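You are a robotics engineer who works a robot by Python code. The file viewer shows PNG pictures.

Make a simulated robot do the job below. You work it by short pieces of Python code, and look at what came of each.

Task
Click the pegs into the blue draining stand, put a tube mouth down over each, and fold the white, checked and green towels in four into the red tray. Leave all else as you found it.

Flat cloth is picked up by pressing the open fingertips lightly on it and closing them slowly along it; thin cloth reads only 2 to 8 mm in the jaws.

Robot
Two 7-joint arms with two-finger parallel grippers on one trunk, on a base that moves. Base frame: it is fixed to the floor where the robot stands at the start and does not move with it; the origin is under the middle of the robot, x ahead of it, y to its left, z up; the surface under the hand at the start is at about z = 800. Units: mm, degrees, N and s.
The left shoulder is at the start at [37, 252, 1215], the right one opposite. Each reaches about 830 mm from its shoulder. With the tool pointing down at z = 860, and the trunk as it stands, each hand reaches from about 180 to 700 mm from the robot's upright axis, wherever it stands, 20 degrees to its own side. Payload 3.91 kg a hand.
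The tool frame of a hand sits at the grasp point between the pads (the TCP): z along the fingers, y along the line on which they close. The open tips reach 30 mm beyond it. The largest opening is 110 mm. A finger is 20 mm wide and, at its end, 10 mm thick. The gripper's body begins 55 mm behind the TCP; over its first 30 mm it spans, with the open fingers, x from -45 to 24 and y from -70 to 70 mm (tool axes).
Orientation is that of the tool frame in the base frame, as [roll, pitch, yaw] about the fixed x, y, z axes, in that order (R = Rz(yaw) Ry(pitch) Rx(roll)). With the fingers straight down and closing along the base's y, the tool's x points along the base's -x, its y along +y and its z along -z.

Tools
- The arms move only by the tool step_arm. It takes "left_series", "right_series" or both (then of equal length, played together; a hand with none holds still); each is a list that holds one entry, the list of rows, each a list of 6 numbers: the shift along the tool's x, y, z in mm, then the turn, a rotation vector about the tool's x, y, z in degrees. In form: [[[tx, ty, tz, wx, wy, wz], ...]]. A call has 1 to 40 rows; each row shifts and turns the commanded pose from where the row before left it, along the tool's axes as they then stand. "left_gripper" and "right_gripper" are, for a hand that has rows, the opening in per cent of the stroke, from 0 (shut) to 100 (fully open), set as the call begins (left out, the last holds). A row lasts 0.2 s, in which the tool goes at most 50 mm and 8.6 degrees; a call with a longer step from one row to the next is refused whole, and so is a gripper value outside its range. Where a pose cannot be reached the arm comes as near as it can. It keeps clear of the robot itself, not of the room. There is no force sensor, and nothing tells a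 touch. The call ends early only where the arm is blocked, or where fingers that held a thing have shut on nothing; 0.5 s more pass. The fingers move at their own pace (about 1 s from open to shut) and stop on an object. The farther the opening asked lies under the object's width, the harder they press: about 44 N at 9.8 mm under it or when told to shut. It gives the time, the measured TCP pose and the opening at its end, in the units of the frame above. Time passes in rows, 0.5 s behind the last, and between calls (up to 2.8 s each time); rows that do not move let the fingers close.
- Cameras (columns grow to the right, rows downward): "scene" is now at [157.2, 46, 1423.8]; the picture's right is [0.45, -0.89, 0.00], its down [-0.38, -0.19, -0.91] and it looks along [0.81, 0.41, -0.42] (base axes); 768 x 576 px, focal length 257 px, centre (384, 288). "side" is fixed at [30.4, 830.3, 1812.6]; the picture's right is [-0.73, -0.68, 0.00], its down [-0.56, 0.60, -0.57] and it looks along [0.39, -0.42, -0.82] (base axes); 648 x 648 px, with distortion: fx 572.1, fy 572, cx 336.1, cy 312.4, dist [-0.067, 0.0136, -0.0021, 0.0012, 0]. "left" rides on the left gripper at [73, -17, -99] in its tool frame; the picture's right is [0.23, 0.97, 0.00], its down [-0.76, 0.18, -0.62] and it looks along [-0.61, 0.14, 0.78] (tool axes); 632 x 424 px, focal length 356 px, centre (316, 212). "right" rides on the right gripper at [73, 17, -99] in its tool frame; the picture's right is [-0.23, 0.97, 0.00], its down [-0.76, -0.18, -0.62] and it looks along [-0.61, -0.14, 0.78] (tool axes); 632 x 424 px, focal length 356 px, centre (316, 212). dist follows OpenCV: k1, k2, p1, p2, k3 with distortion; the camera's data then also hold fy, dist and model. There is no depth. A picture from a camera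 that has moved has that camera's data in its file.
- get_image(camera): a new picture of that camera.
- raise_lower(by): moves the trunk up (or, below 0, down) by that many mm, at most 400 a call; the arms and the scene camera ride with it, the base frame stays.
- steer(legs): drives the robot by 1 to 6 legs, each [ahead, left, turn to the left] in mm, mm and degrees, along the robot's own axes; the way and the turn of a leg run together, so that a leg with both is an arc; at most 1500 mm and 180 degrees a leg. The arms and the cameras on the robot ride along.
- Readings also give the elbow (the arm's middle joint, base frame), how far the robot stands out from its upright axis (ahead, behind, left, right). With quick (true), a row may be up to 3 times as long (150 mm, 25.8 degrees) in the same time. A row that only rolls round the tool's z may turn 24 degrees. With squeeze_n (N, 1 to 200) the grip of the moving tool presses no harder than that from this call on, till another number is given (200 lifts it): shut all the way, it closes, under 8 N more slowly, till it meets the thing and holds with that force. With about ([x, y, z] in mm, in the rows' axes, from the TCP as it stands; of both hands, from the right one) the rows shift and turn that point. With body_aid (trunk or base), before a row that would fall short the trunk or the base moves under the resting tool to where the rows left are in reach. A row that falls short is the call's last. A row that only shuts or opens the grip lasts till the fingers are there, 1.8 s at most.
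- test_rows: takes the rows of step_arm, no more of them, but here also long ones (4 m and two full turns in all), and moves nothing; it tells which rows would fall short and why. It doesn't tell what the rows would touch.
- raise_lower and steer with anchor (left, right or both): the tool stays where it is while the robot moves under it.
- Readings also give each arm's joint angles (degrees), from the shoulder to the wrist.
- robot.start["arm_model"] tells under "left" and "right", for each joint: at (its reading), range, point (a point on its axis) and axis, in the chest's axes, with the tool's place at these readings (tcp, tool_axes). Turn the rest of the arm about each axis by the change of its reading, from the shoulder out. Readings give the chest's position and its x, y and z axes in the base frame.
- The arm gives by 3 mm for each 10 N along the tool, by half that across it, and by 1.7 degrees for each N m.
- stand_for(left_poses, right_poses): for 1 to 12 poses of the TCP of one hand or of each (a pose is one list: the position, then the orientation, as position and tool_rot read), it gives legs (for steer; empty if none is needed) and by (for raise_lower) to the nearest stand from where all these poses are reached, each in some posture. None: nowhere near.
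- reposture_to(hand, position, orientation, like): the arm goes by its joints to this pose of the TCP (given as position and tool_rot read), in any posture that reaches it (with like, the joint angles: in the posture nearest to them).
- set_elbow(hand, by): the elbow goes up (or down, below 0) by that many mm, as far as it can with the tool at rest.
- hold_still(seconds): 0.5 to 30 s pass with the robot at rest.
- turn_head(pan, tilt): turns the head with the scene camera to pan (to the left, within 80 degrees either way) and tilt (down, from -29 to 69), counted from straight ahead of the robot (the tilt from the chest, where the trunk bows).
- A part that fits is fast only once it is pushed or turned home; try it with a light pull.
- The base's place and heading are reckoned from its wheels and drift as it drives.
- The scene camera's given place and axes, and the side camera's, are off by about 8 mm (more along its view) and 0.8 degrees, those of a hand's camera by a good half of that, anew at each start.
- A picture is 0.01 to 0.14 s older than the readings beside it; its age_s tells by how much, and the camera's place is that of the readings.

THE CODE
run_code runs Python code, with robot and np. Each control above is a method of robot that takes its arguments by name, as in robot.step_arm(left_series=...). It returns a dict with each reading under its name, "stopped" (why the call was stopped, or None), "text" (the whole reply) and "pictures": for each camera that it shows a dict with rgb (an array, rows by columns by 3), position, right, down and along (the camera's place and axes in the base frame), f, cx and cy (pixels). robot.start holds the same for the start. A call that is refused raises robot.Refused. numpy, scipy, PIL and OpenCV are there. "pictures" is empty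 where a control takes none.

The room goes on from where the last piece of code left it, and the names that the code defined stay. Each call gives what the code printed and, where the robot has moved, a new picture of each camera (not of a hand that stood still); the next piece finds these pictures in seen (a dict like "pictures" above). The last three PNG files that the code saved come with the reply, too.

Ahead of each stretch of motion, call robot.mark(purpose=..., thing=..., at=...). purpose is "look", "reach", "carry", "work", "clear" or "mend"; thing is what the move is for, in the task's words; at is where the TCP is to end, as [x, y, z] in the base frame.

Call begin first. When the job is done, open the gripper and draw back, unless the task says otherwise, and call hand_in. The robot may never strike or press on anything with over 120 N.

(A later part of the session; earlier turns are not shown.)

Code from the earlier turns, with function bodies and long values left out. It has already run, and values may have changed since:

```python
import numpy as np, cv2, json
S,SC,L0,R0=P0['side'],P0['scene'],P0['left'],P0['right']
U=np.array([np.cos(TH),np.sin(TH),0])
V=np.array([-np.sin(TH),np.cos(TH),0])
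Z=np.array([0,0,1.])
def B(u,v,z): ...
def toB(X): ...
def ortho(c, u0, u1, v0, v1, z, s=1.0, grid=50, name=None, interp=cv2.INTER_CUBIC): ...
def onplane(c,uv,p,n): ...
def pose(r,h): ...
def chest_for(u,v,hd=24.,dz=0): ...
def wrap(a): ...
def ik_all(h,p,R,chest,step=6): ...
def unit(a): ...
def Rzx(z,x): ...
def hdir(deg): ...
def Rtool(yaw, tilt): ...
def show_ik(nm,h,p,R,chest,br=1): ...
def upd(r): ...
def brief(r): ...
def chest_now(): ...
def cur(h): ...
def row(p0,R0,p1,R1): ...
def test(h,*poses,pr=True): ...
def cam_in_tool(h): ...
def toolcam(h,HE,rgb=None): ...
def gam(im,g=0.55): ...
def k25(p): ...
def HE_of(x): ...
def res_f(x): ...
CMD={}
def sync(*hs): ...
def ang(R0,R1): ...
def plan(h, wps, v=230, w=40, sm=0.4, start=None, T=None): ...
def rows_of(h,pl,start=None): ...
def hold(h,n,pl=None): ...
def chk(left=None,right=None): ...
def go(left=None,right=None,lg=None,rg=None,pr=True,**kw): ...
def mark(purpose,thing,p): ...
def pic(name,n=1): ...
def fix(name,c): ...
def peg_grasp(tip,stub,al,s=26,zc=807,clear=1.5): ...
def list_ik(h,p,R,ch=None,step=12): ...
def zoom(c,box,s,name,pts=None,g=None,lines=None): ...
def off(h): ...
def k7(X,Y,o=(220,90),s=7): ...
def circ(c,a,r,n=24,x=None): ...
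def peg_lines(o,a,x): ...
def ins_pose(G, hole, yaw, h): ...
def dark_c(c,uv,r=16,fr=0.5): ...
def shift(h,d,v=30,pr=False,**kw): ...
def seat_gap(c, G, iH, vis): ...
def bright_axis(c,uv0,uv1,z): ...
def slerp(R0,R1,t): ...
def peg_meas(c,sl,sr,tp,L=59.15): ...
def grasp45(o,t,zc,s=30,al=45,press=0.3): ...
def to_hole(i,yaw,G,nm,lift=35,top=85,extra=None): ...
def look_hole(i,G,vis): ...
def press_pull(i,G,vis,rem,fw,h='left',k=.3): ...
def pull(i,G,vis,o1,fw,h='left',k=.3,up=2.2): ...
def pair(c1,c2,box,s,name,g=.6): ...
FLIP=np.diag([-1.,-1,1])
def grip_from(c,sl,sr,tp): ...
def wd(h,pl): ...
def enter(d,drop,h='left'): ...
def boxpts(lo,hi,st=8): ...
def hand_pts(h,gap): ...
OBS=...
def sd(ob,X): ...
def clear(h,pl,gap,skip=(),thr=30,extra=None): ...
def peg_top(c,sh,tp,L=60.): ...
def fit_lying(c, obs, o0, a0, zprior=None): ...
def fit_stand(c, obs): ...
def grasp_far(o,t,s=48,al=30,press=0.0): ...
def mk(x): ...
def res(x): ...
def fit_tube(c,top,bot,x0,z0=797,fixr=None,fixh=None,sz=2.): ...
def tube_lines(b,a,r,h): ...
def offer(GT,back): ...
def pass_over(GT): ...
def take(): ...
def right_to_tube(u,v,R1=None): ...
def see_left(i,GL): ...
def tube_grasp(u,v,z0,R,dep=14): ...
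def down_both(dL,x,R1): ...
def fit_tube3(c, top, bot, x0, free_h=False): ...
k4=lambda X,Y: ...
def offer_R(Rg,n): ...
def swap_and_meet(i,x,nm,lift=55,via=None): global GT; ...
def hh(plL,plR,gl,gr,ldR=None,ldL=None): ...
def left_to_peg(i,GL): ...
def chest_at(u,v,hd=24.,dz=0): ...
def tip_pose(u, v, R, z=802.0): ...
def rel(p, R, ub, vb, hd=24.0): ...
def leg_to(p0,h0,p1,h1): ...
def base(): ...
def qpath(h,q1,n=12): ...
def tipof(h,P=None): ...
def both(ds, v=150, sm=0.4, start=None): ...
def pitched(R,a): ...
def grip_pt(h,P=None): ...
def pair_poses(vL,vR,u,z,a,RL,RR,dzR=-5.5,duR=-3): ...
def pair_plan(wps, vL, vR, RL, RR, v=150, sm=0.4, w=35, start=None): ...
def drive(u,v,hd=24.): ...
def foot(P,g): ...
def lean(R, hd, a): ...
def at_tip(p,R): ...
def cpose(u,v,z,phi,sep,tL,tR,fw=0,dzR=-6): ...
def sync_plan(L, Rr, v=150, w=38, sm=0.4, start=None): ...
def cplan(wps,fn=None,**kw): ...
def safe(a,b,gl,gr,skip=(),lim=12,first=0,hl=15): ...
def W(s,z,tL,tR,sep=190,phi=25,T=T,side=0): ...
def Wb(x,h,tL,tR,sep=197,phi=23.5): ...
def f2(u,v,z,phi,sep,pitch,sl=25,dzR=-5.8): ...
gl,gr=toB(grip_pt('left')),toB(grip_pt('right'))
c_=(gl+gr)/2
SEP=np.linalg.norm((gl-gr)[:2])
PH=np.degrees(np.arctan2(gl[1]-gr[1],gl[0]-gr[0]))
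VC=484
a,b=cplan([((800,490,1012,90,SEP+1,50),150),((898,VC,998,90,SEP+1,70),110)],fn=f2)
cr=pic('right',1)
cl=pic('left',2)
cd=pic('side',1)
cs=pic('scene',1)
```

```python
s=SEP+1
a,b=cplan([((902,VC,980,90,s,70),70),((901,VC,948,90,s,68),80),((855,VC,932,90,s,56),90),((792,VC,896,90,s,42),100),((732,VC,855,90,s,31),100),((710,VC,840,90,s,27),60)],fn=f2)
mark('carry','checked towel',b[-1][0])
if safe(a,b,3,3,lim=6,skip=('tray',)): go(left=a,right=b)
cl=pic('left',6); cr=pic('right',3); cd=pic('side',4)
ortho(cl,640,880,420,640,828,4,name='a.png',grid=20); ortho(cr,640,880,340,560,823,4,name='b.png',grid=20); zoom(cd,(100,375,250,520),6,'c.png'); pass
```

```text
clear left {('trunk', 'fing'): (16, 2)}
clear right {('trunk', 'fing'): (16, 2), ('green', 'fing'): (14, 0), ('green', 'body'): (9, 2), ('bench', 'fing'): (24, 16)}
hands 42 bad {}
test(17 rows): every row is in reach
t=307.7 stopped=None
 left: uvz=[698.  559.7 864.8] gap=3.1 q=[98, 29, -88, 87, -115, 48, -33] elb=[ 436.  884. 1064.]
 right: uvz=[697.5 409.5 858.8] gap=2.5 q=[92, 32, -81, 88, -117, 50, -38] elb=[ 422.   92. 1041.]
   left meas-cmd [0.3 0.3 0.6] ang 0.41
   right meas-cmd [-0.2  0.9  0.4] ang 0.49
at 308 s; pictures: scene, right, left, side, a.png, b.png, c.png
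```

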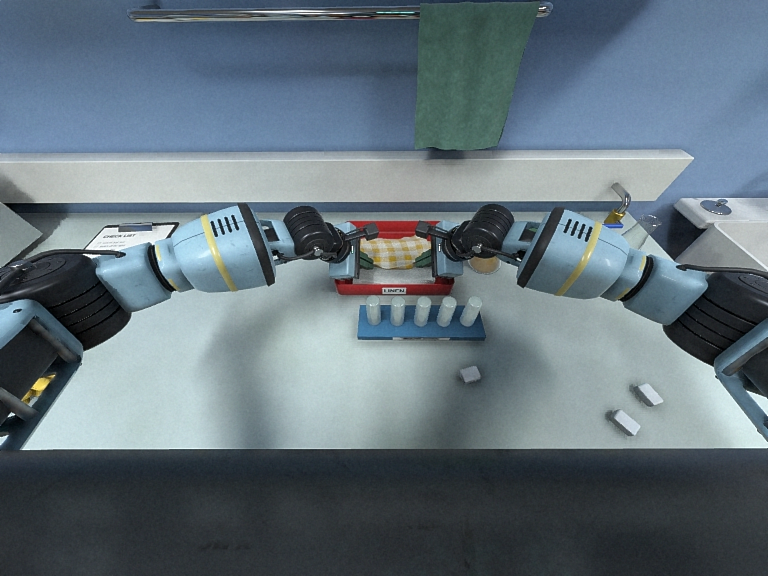

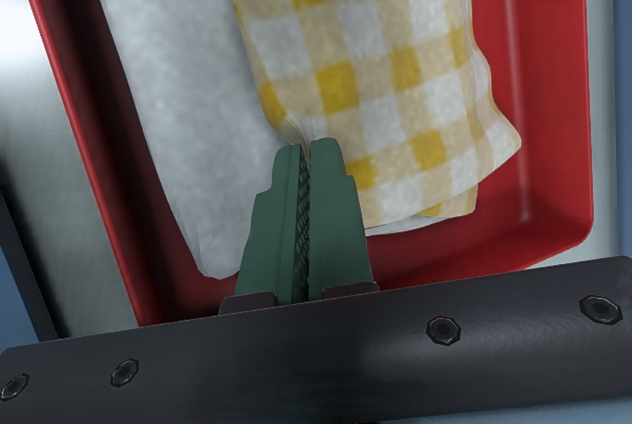

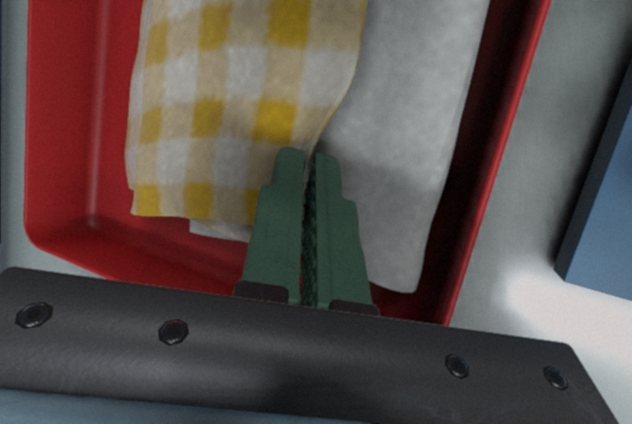

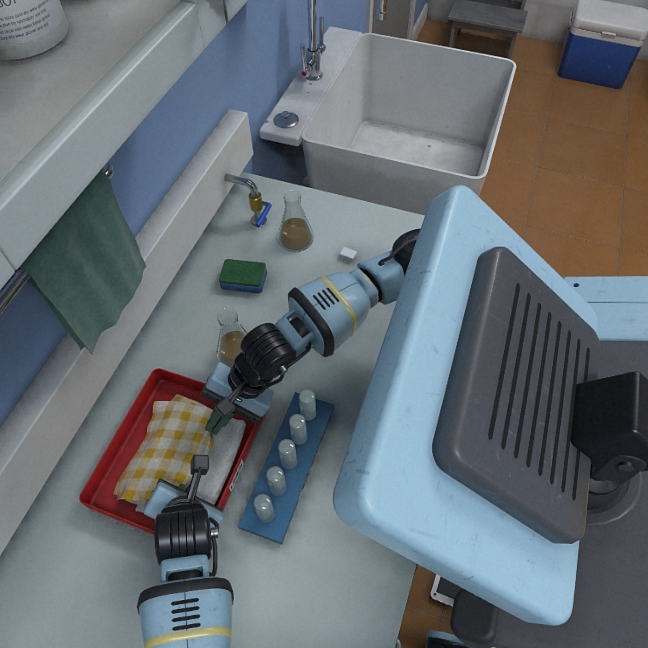

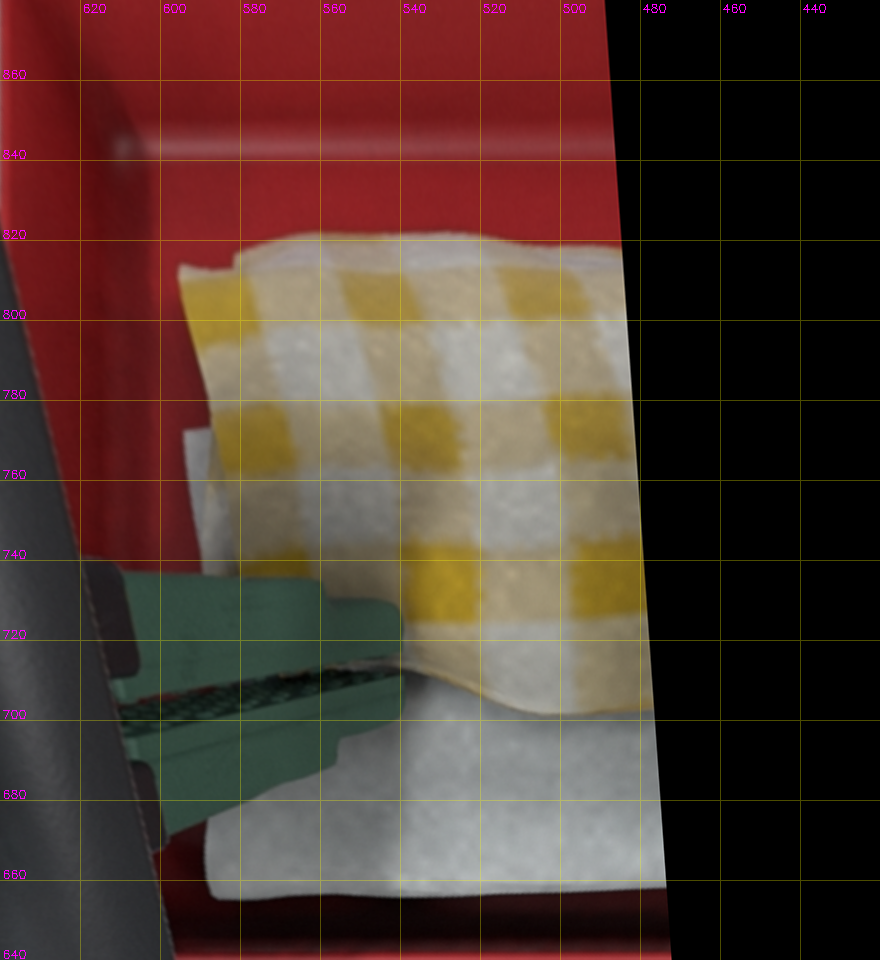

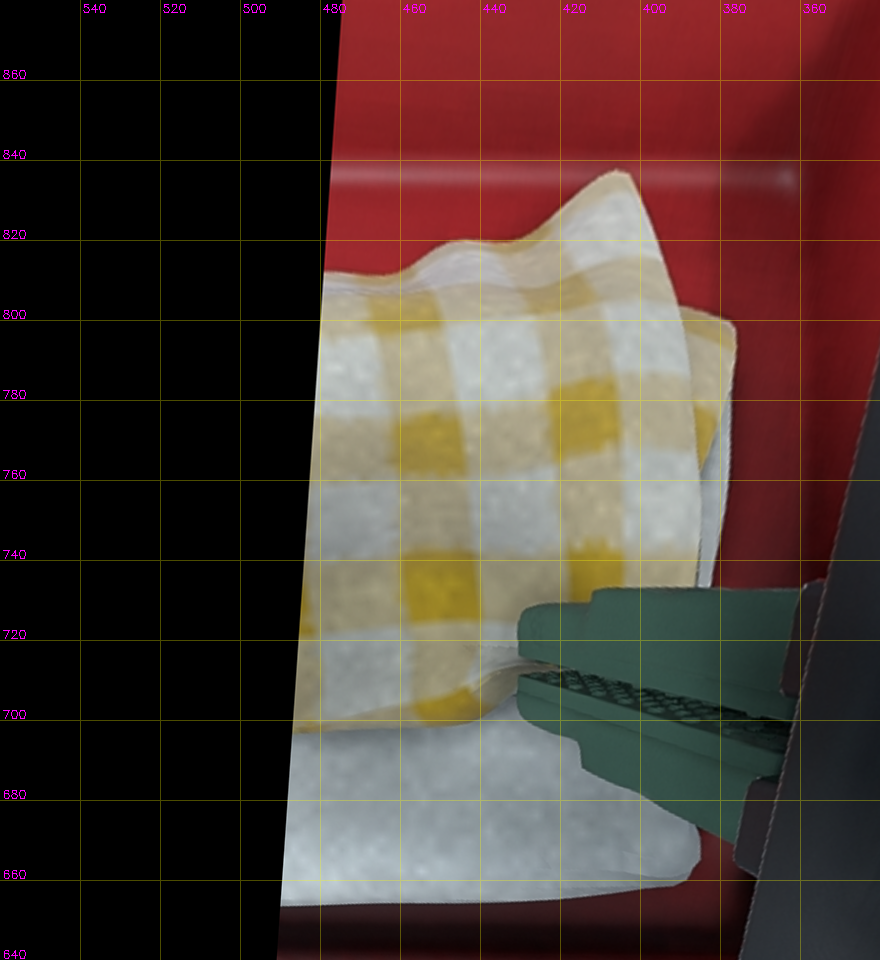

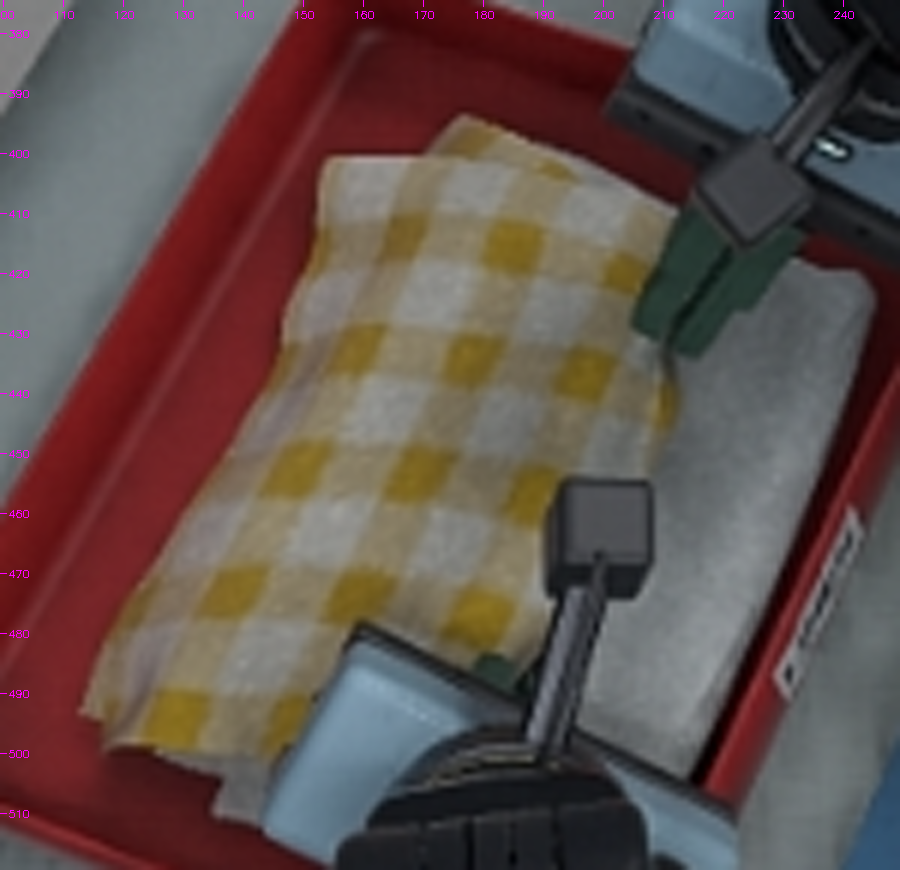

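```python
a,b=cplan([((686,VC,843,90,s,19),45)],fn=f2)
if safe(a,b,30,30,lim=12,skip=('tray',)): go(left=a,right=b)
cl=pic('left',6); cr=pic('right',3); cd=pic('side',4)
ortho(cl,640,880,420,640,828,4,name='a.png',grid=20); ortho(cr,640,880,340,560,823,4,name='b.png',grid=20); zoom(cd,(100,375,250,520),6,'c.png'); pass
```

```text
clear left {('bench', 'fing'): (24, 0)}
clear right {('bench', 'fing'): (19, 0), ('peg1', 'body'): (29, 4)}
hands 42 bad {}
test(5 rows): every row is in reach
t=309.4 stopped=None
 left: uvz=[677.4 559.6 868.7] gap=3.1 q=[101, 29, -89, 88, -105, 52, -34] elb=[ 438.  886. 1073.]
 right: uvz=[677.4 409.6 863.1] gap=2.5 q=[94, 32, -80, 89, -108, 57, -39] elb=[ 424.   92. 1047.]
   left meas-cmd [ 0.2  0.2 -0. ] ang 0.44
   right meas-cmd [0.2 1.  0.2] ang 0.25
at 310 s; pictures: scene, right, left, side, a.png, b.png, c.png
```

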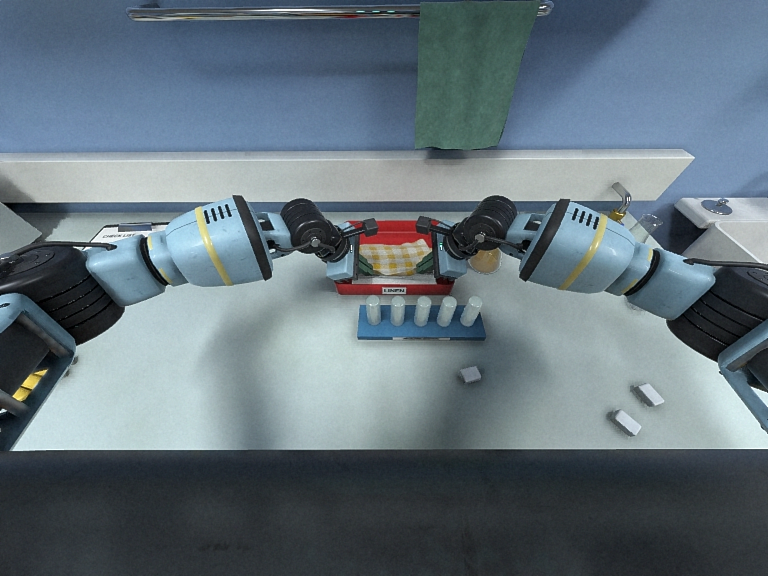

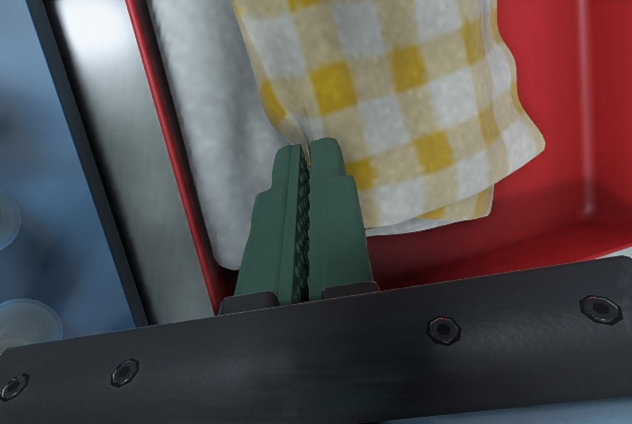

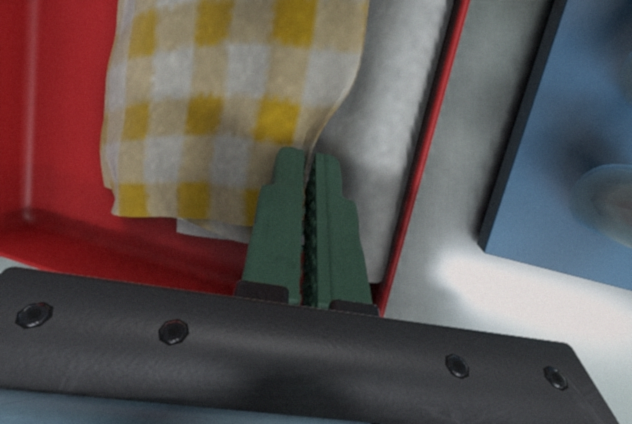

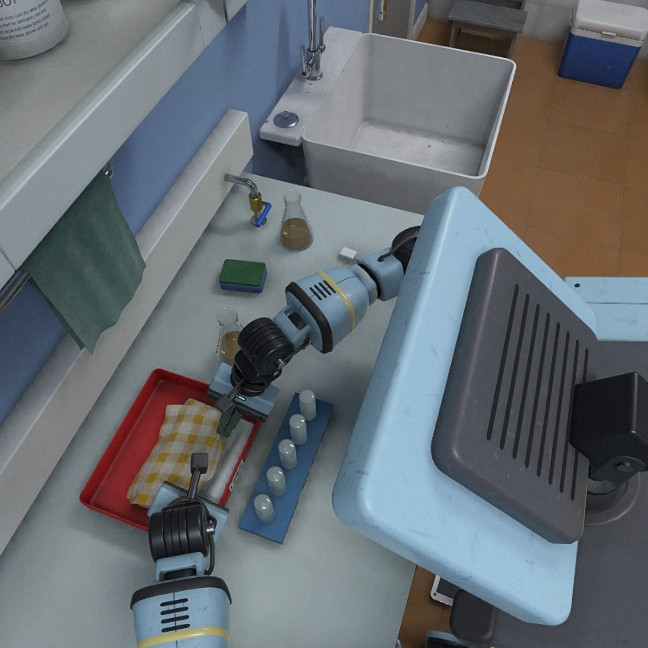

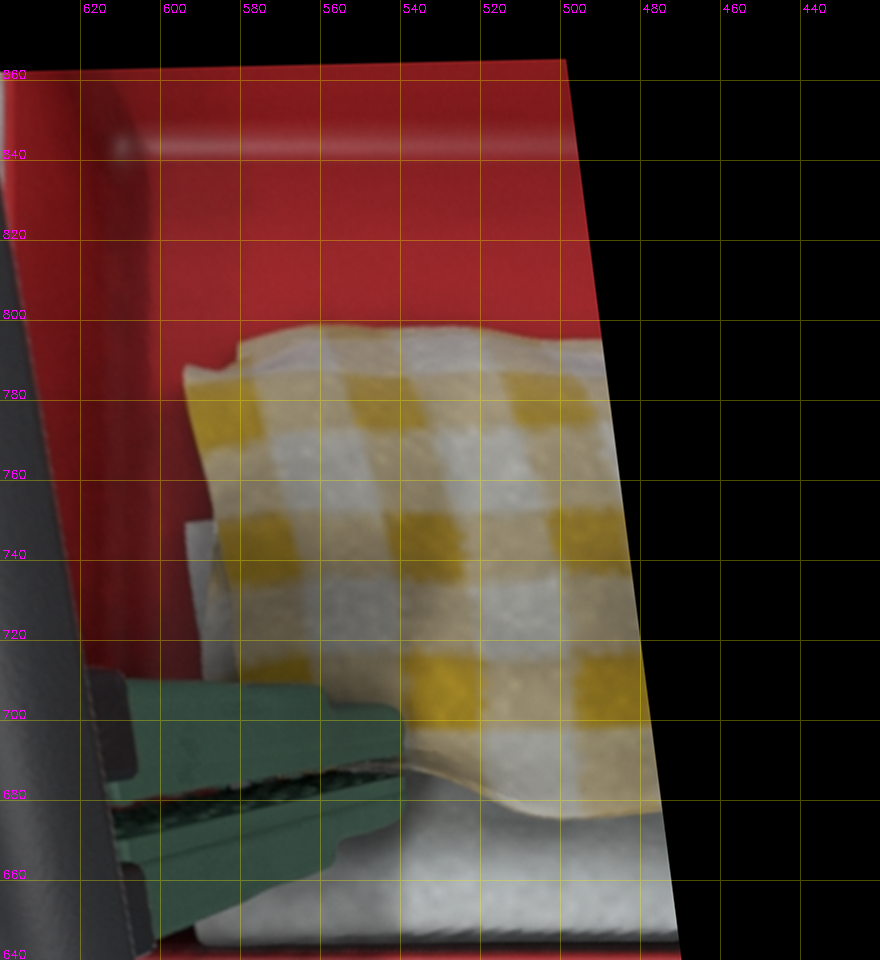

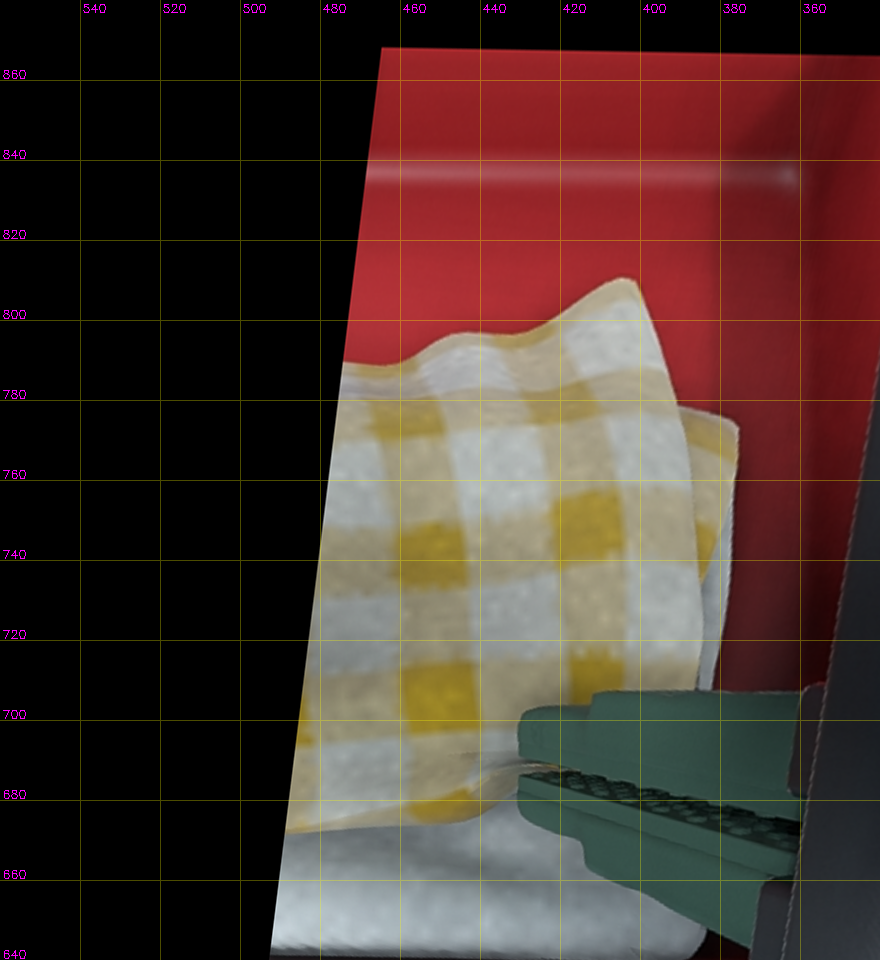

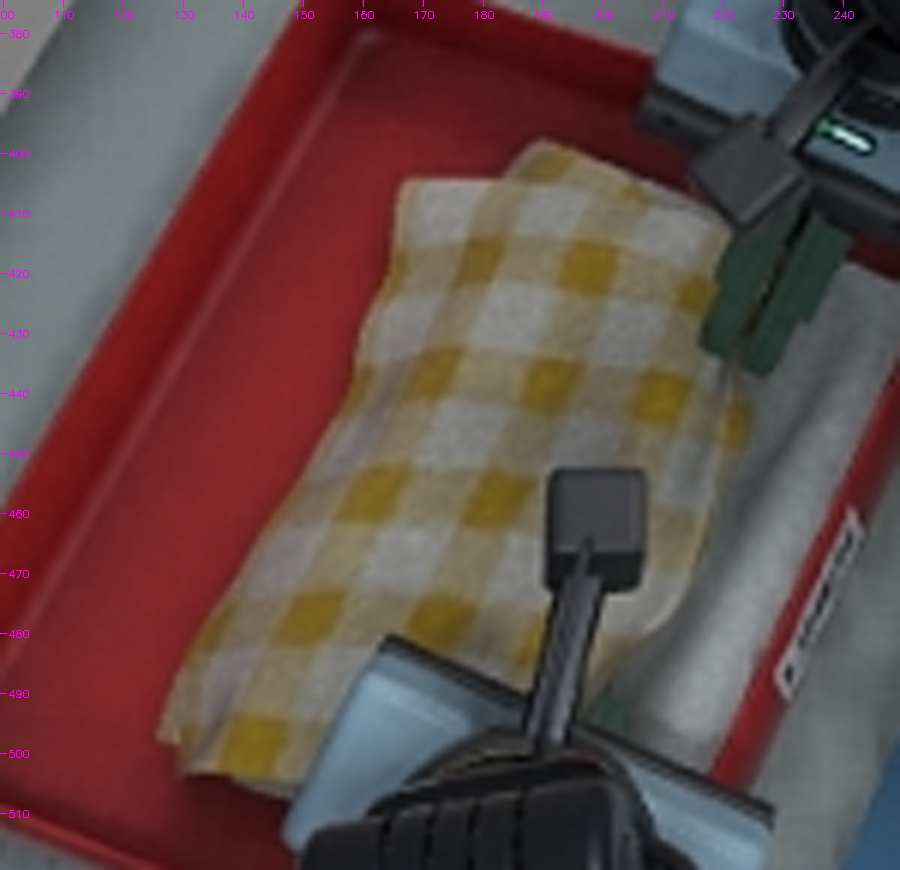

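```python
a,b=cplan([((688,VC,824,90,s,14),35)],fn=f2,sm=.2)
oL,oR=off('left'),off('right'); mark('mend','white towel',b[-1][0]+30*U)
if safe(a,b,3,3,lim=12,skip=('tray',)):
    go(left=a,right=b,pr=False); gl,gr=toB(off('left')-oL),toB(off('right')-oR); print(gl,gr,tipof('left'),tipof('right'))
cl=pic('left',4); cr=pic('right',2); cd=pic('side',3); zoom(cd,(100,375,260,530),6,'c.png'); pass
```

```text
clear left {('bench', 'fing'): (16, 3)}
clear right {('bench', 'fing'): (10, 3), ('peg1', 'body'): (29, 0)}
hands 42 bad {}
test(4 rows): every row is in reach
[-0.9 -2.3  7.4] [-2.1  0.5  3.2] [688.7 553.4 827.5] [687.2 413.9 817.6]
at 312 s; pictures: scene, right, left, side, c.png
```

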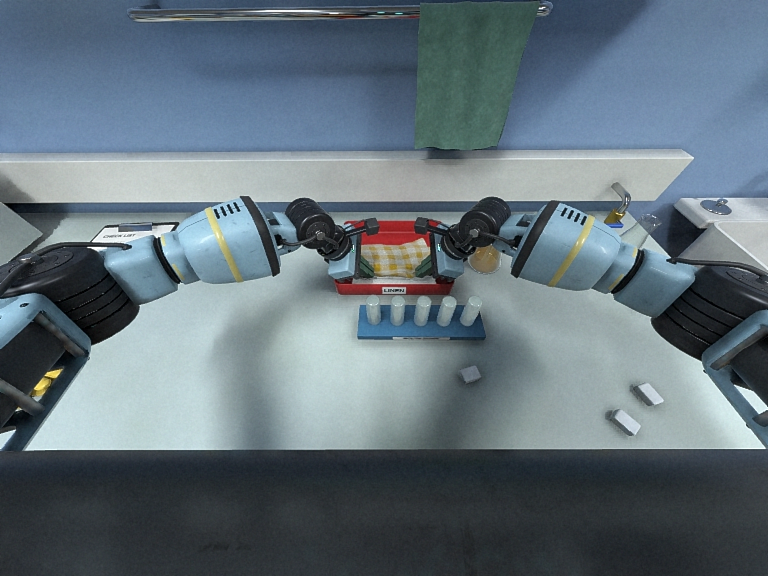

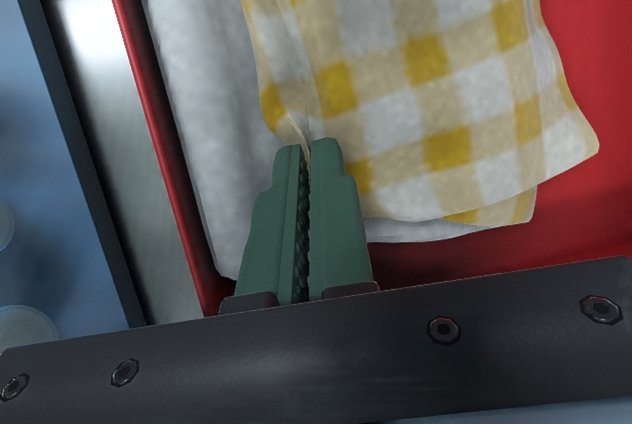

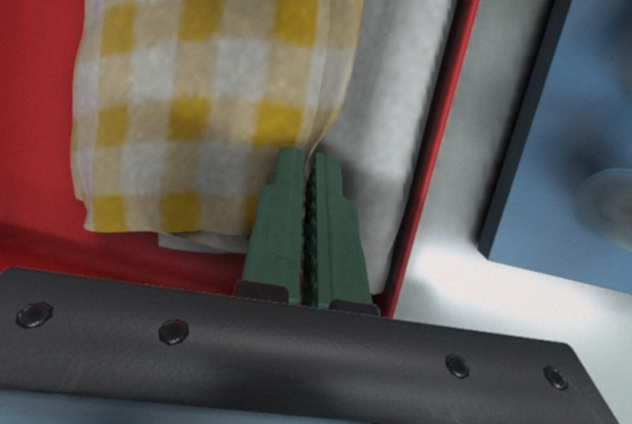

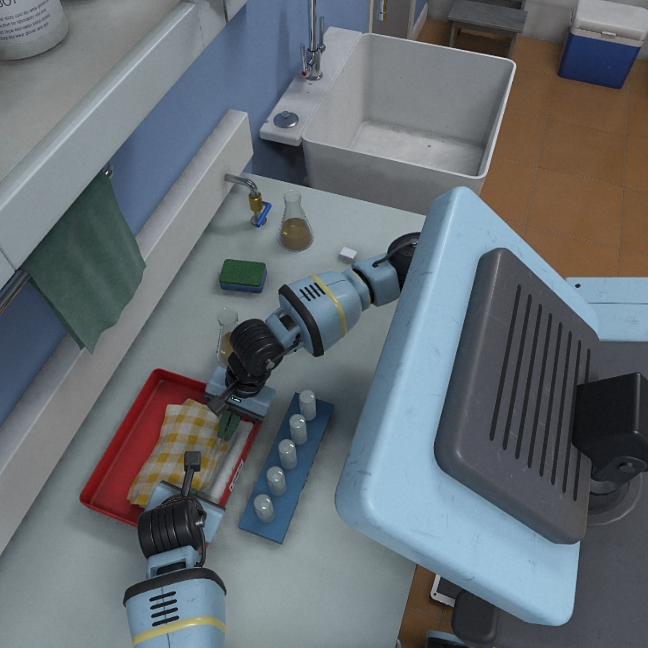

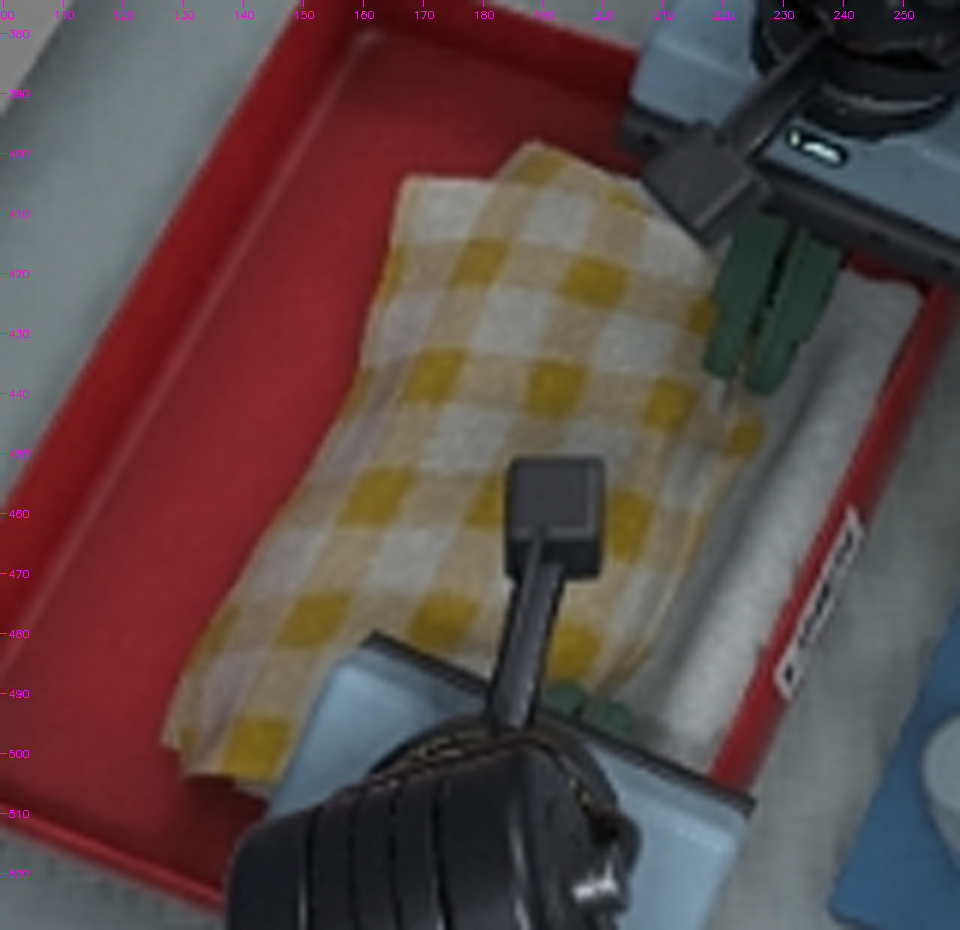

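```python
pl_,Rl_=CMD['left']; pr_,Rr_=CMD['right']
a,b=sync_plan([(pl_+B(0,0,6.4),Rl_,25),(pl_+B(30,0,6.4),Rl_,35)],[(pr_+B(0,0,2.4),Rr_,25),(pr_+B(30,0,2.4),Rr_,35)],sm=.2)
if chk(left=a,right=b): go(left=a,right=b)
cl=pic('left',6); cr=pic('right',3); cd=pic('side',4)
ortho(cl,630,880,420,640,828,4,name='a.png',grid=20); ortho(cr,630,880,340,560,823,4,name='b.png',grid=20); zoom(cd,(70,360,280,560),4.5,'c.png'); pass
```

```text
test(7 rows): every row is in reach
t=313.5 stopped=None
 left: uvz=[710.4 559.2 859.1] gap=3.1 q=[100, 23, -87, 73, -95, 55, -46] elb=[ 450.  854. 1068.]
 right: uvz=[709.6 410.7 849.6] gap=2.5 q=[94, 26, -78, 74, -100, 59, -49] elb=[ 439.  126. 1044.]
   left meas-cmd [-1.1 -0.2  2.3] ang 0.28
   right meas-cmd [-1.8  2.1  2.6] ang 0.32
at 314 s; pictures: scene, right, left, side, a.png, b.png, c.png
```

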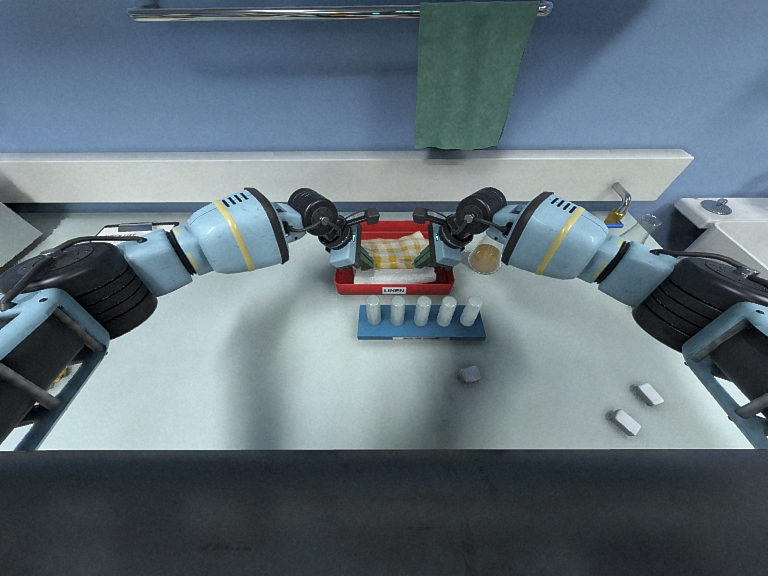

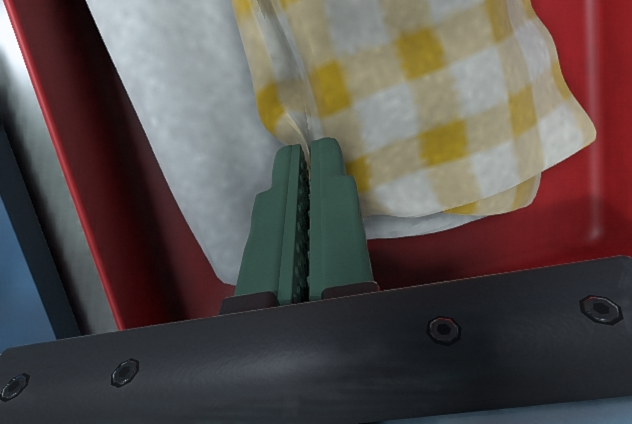

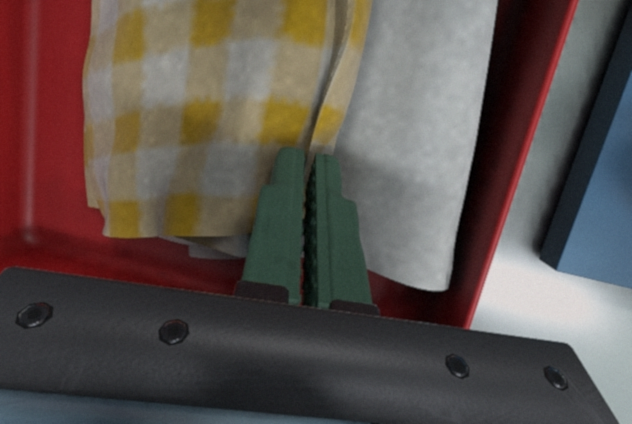

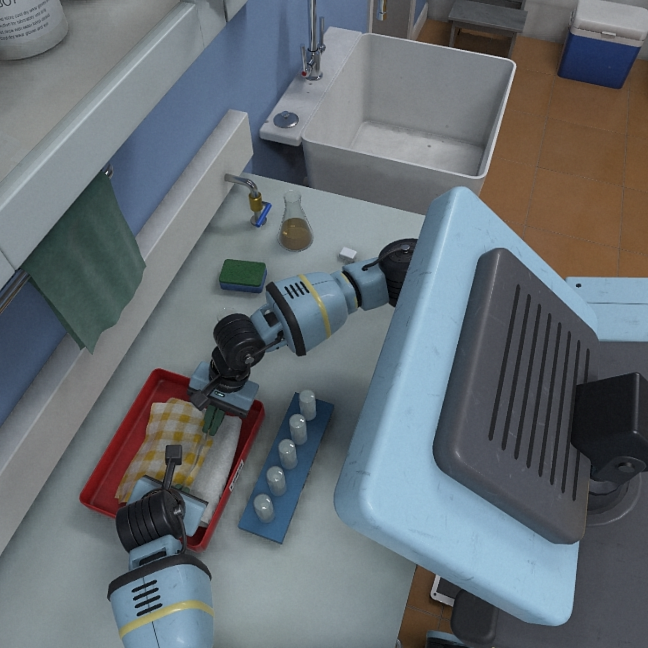

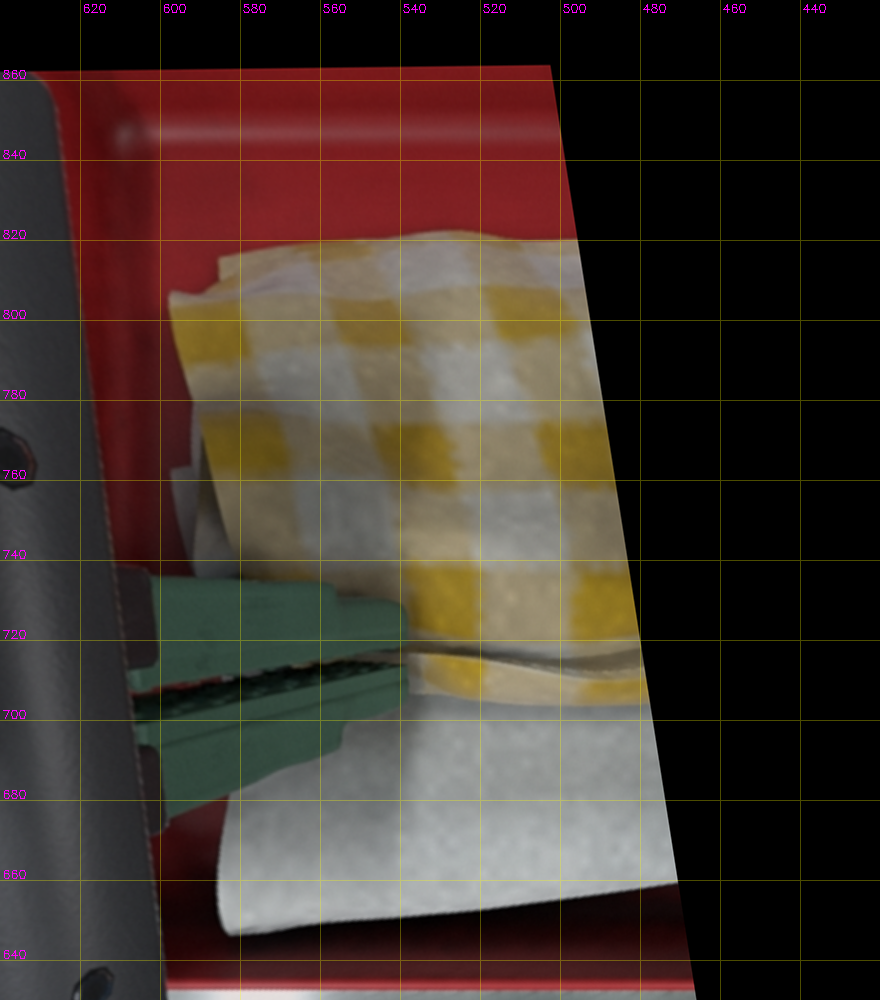

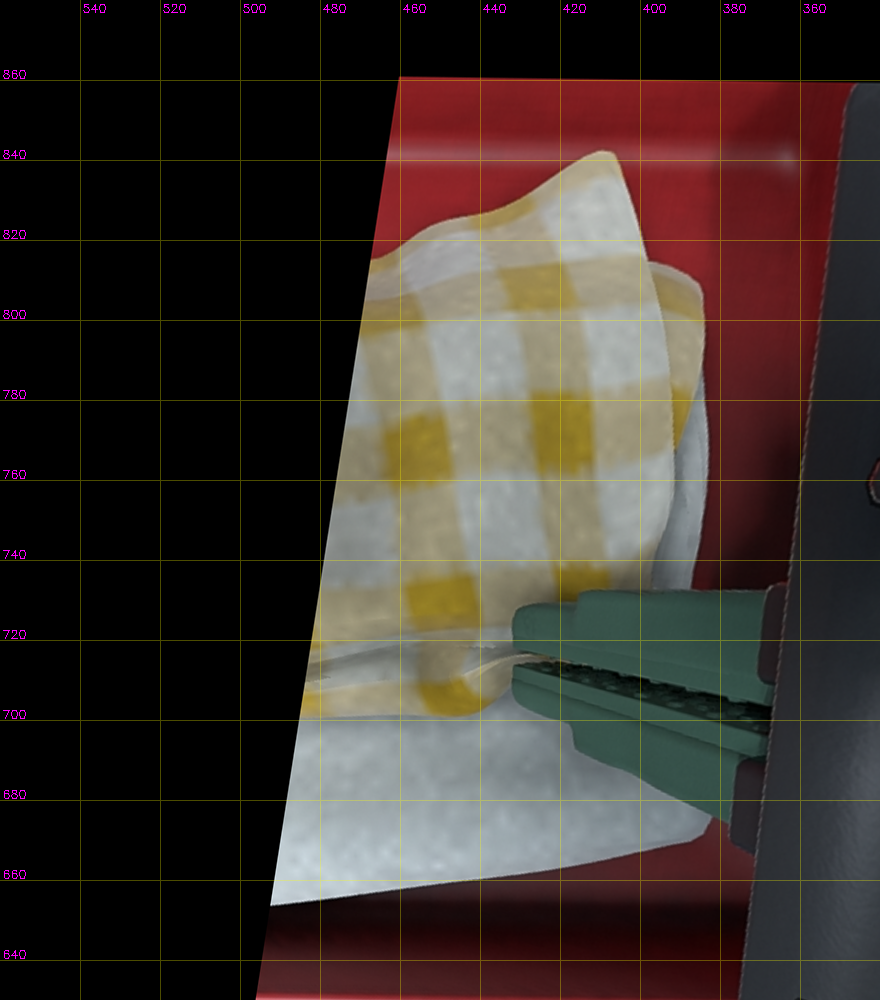

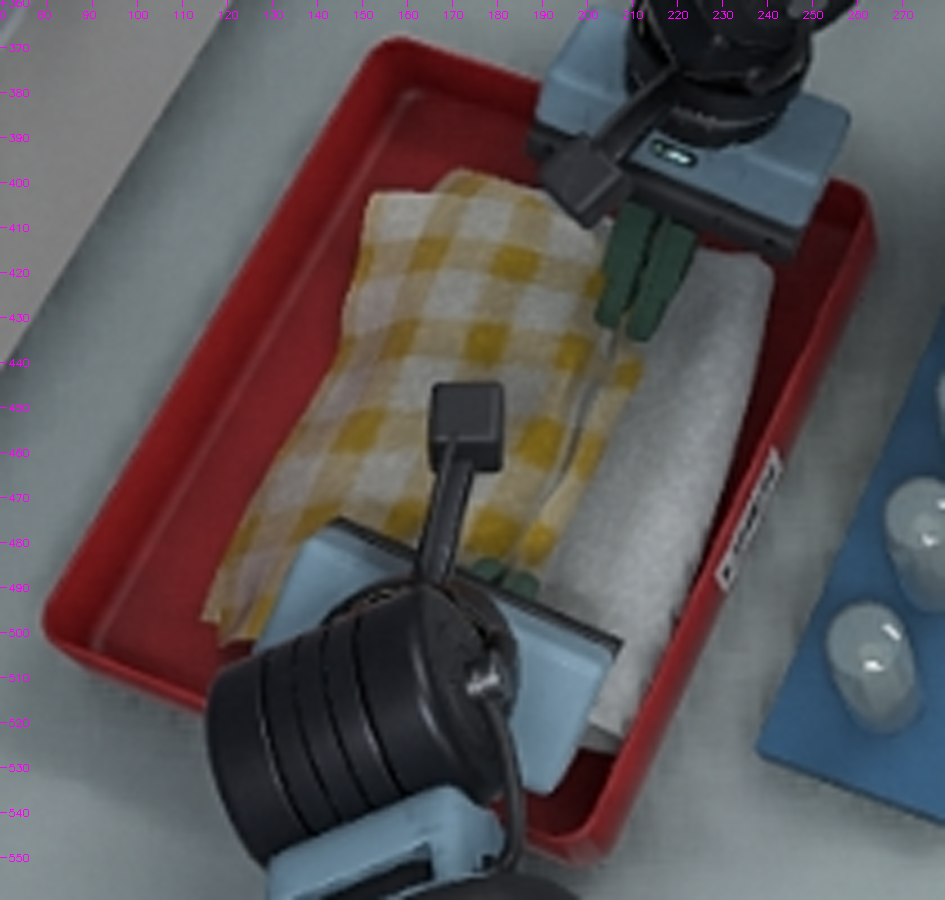

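```python
cs=pic('scene',8); cd=pic('side',6)
zoom(cs,(395,0,565,170),5.5,'a.png',g=.8); zoom(cd,(0,150,170,370),4.5,'b.png',g=.6); zoom(SC,(225,215,330,310),8,'c.png',g=.8)
print(toB(cs['position']))
for u_ in (875,890,905): print(u_,[toB(onplane(cs,q,B(u_,0,0),U)).round().tolist() for q in [(421,4),(539,1),(415,148),(497,148),(300,13)]])
```

```text
[ 273.   497.2 1310.3]
875 [[875.0, 442.0, 1266.0], [875.0, 258.0, 1270.0], [875.0, 431.0, 1049.0], [875.0, 248.0, 1050.0], [875.0, 635.0, 1257.0]]
890 [[890.0, 441.0, 1265.0], [890.0, 252.0, 1269.0], [890.0, 429.0, 1043.0], [890.0, 242.0, 1043.0], [890.0, 639.0, 1255.0]]
905 [[905.0, 439.0, 1264.0], [905.0, 246.0, 1268.0], [905.0, 428.0, 1036.0], [905.0, 236.0, 1037.0], [905.0, 642.0, 1254.0]]
at 314 s; pictures: a.png, b.png, c.png
```

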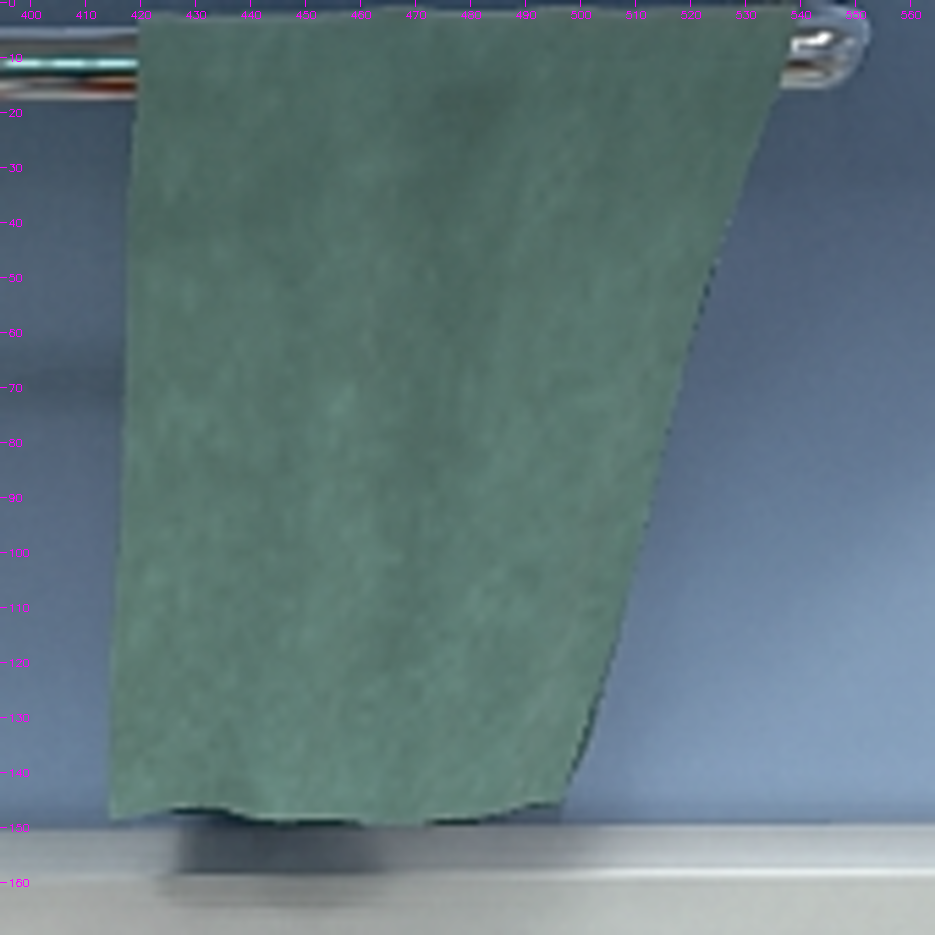

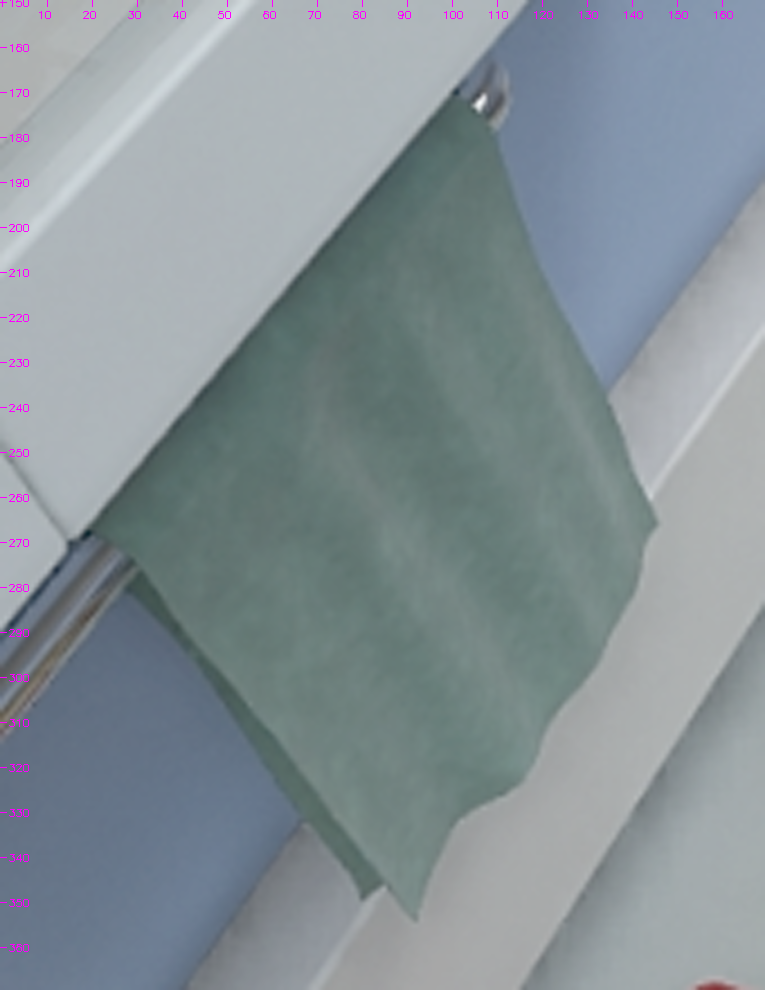

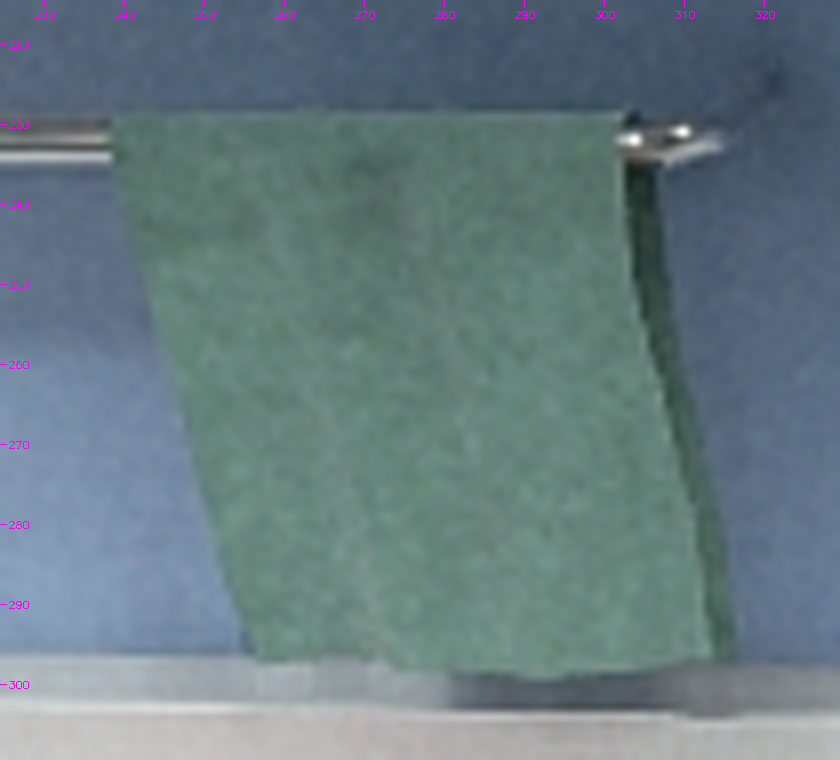

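```python
a,b=cplan([((708,VC,842,90,s,18),40)],fn=f2,sm=.2)
st=dict(left=a[-1],right=b[-1])
vb=toB(base()[0])[1]
a2,b2=cplan([((696,VC,895,90,s+6,20),110),((700,vb,1100,90,s+10,40),260),((770,vb,1290,90,s+4,62),240)],fn=f2,start=st)
if safe(a+a2,b+b2,34,34,skip=('tray',)):
    mark('clear','checked towel',b[-1][0]+50*Z); go(left=a,right=b,pr=False); go(left=hold('left',1),right=hold('right',1),lg=34,rg=34,pr=False)
    mark('reach','green towel',B(880,290,1260)); go(left=a2,right=b2)
cs=pic('scene',8); cd=pic('side',6); zoom(cs,(325,210,465,305),7,'a.png'); zoom(cd,(70,360,280,560),4.5,'c.png'); pass
```

```text
clear left {('bench', 'fing'): (20, 0)}
clear right {('bench', 'fing'): (11, 0)}
hands 42 bad {}
test(17 rows): every row is in reach
t=318.9 stopped=None
 left: uvz=[ 746.1  576.6 1303.7] gap=34.1 q=[132, 29, -74, 84, -111, 59, -43] elb=[ 434.  884. 1248.]
 right: uvz=[ 746.5  422.3 1297.5] gap=34.4 q=[128, 27, -68, 85, -115, 63, -43] elb=[ 445.  118. 1229.]
   left meas-cmd [0.1 0.4 0.9] ang 0.24
   right meas-cmd [0.5 1.  0.5] ang 0.32
at 319 s; pictures: scene, right, left, side, a.png, c.png
```

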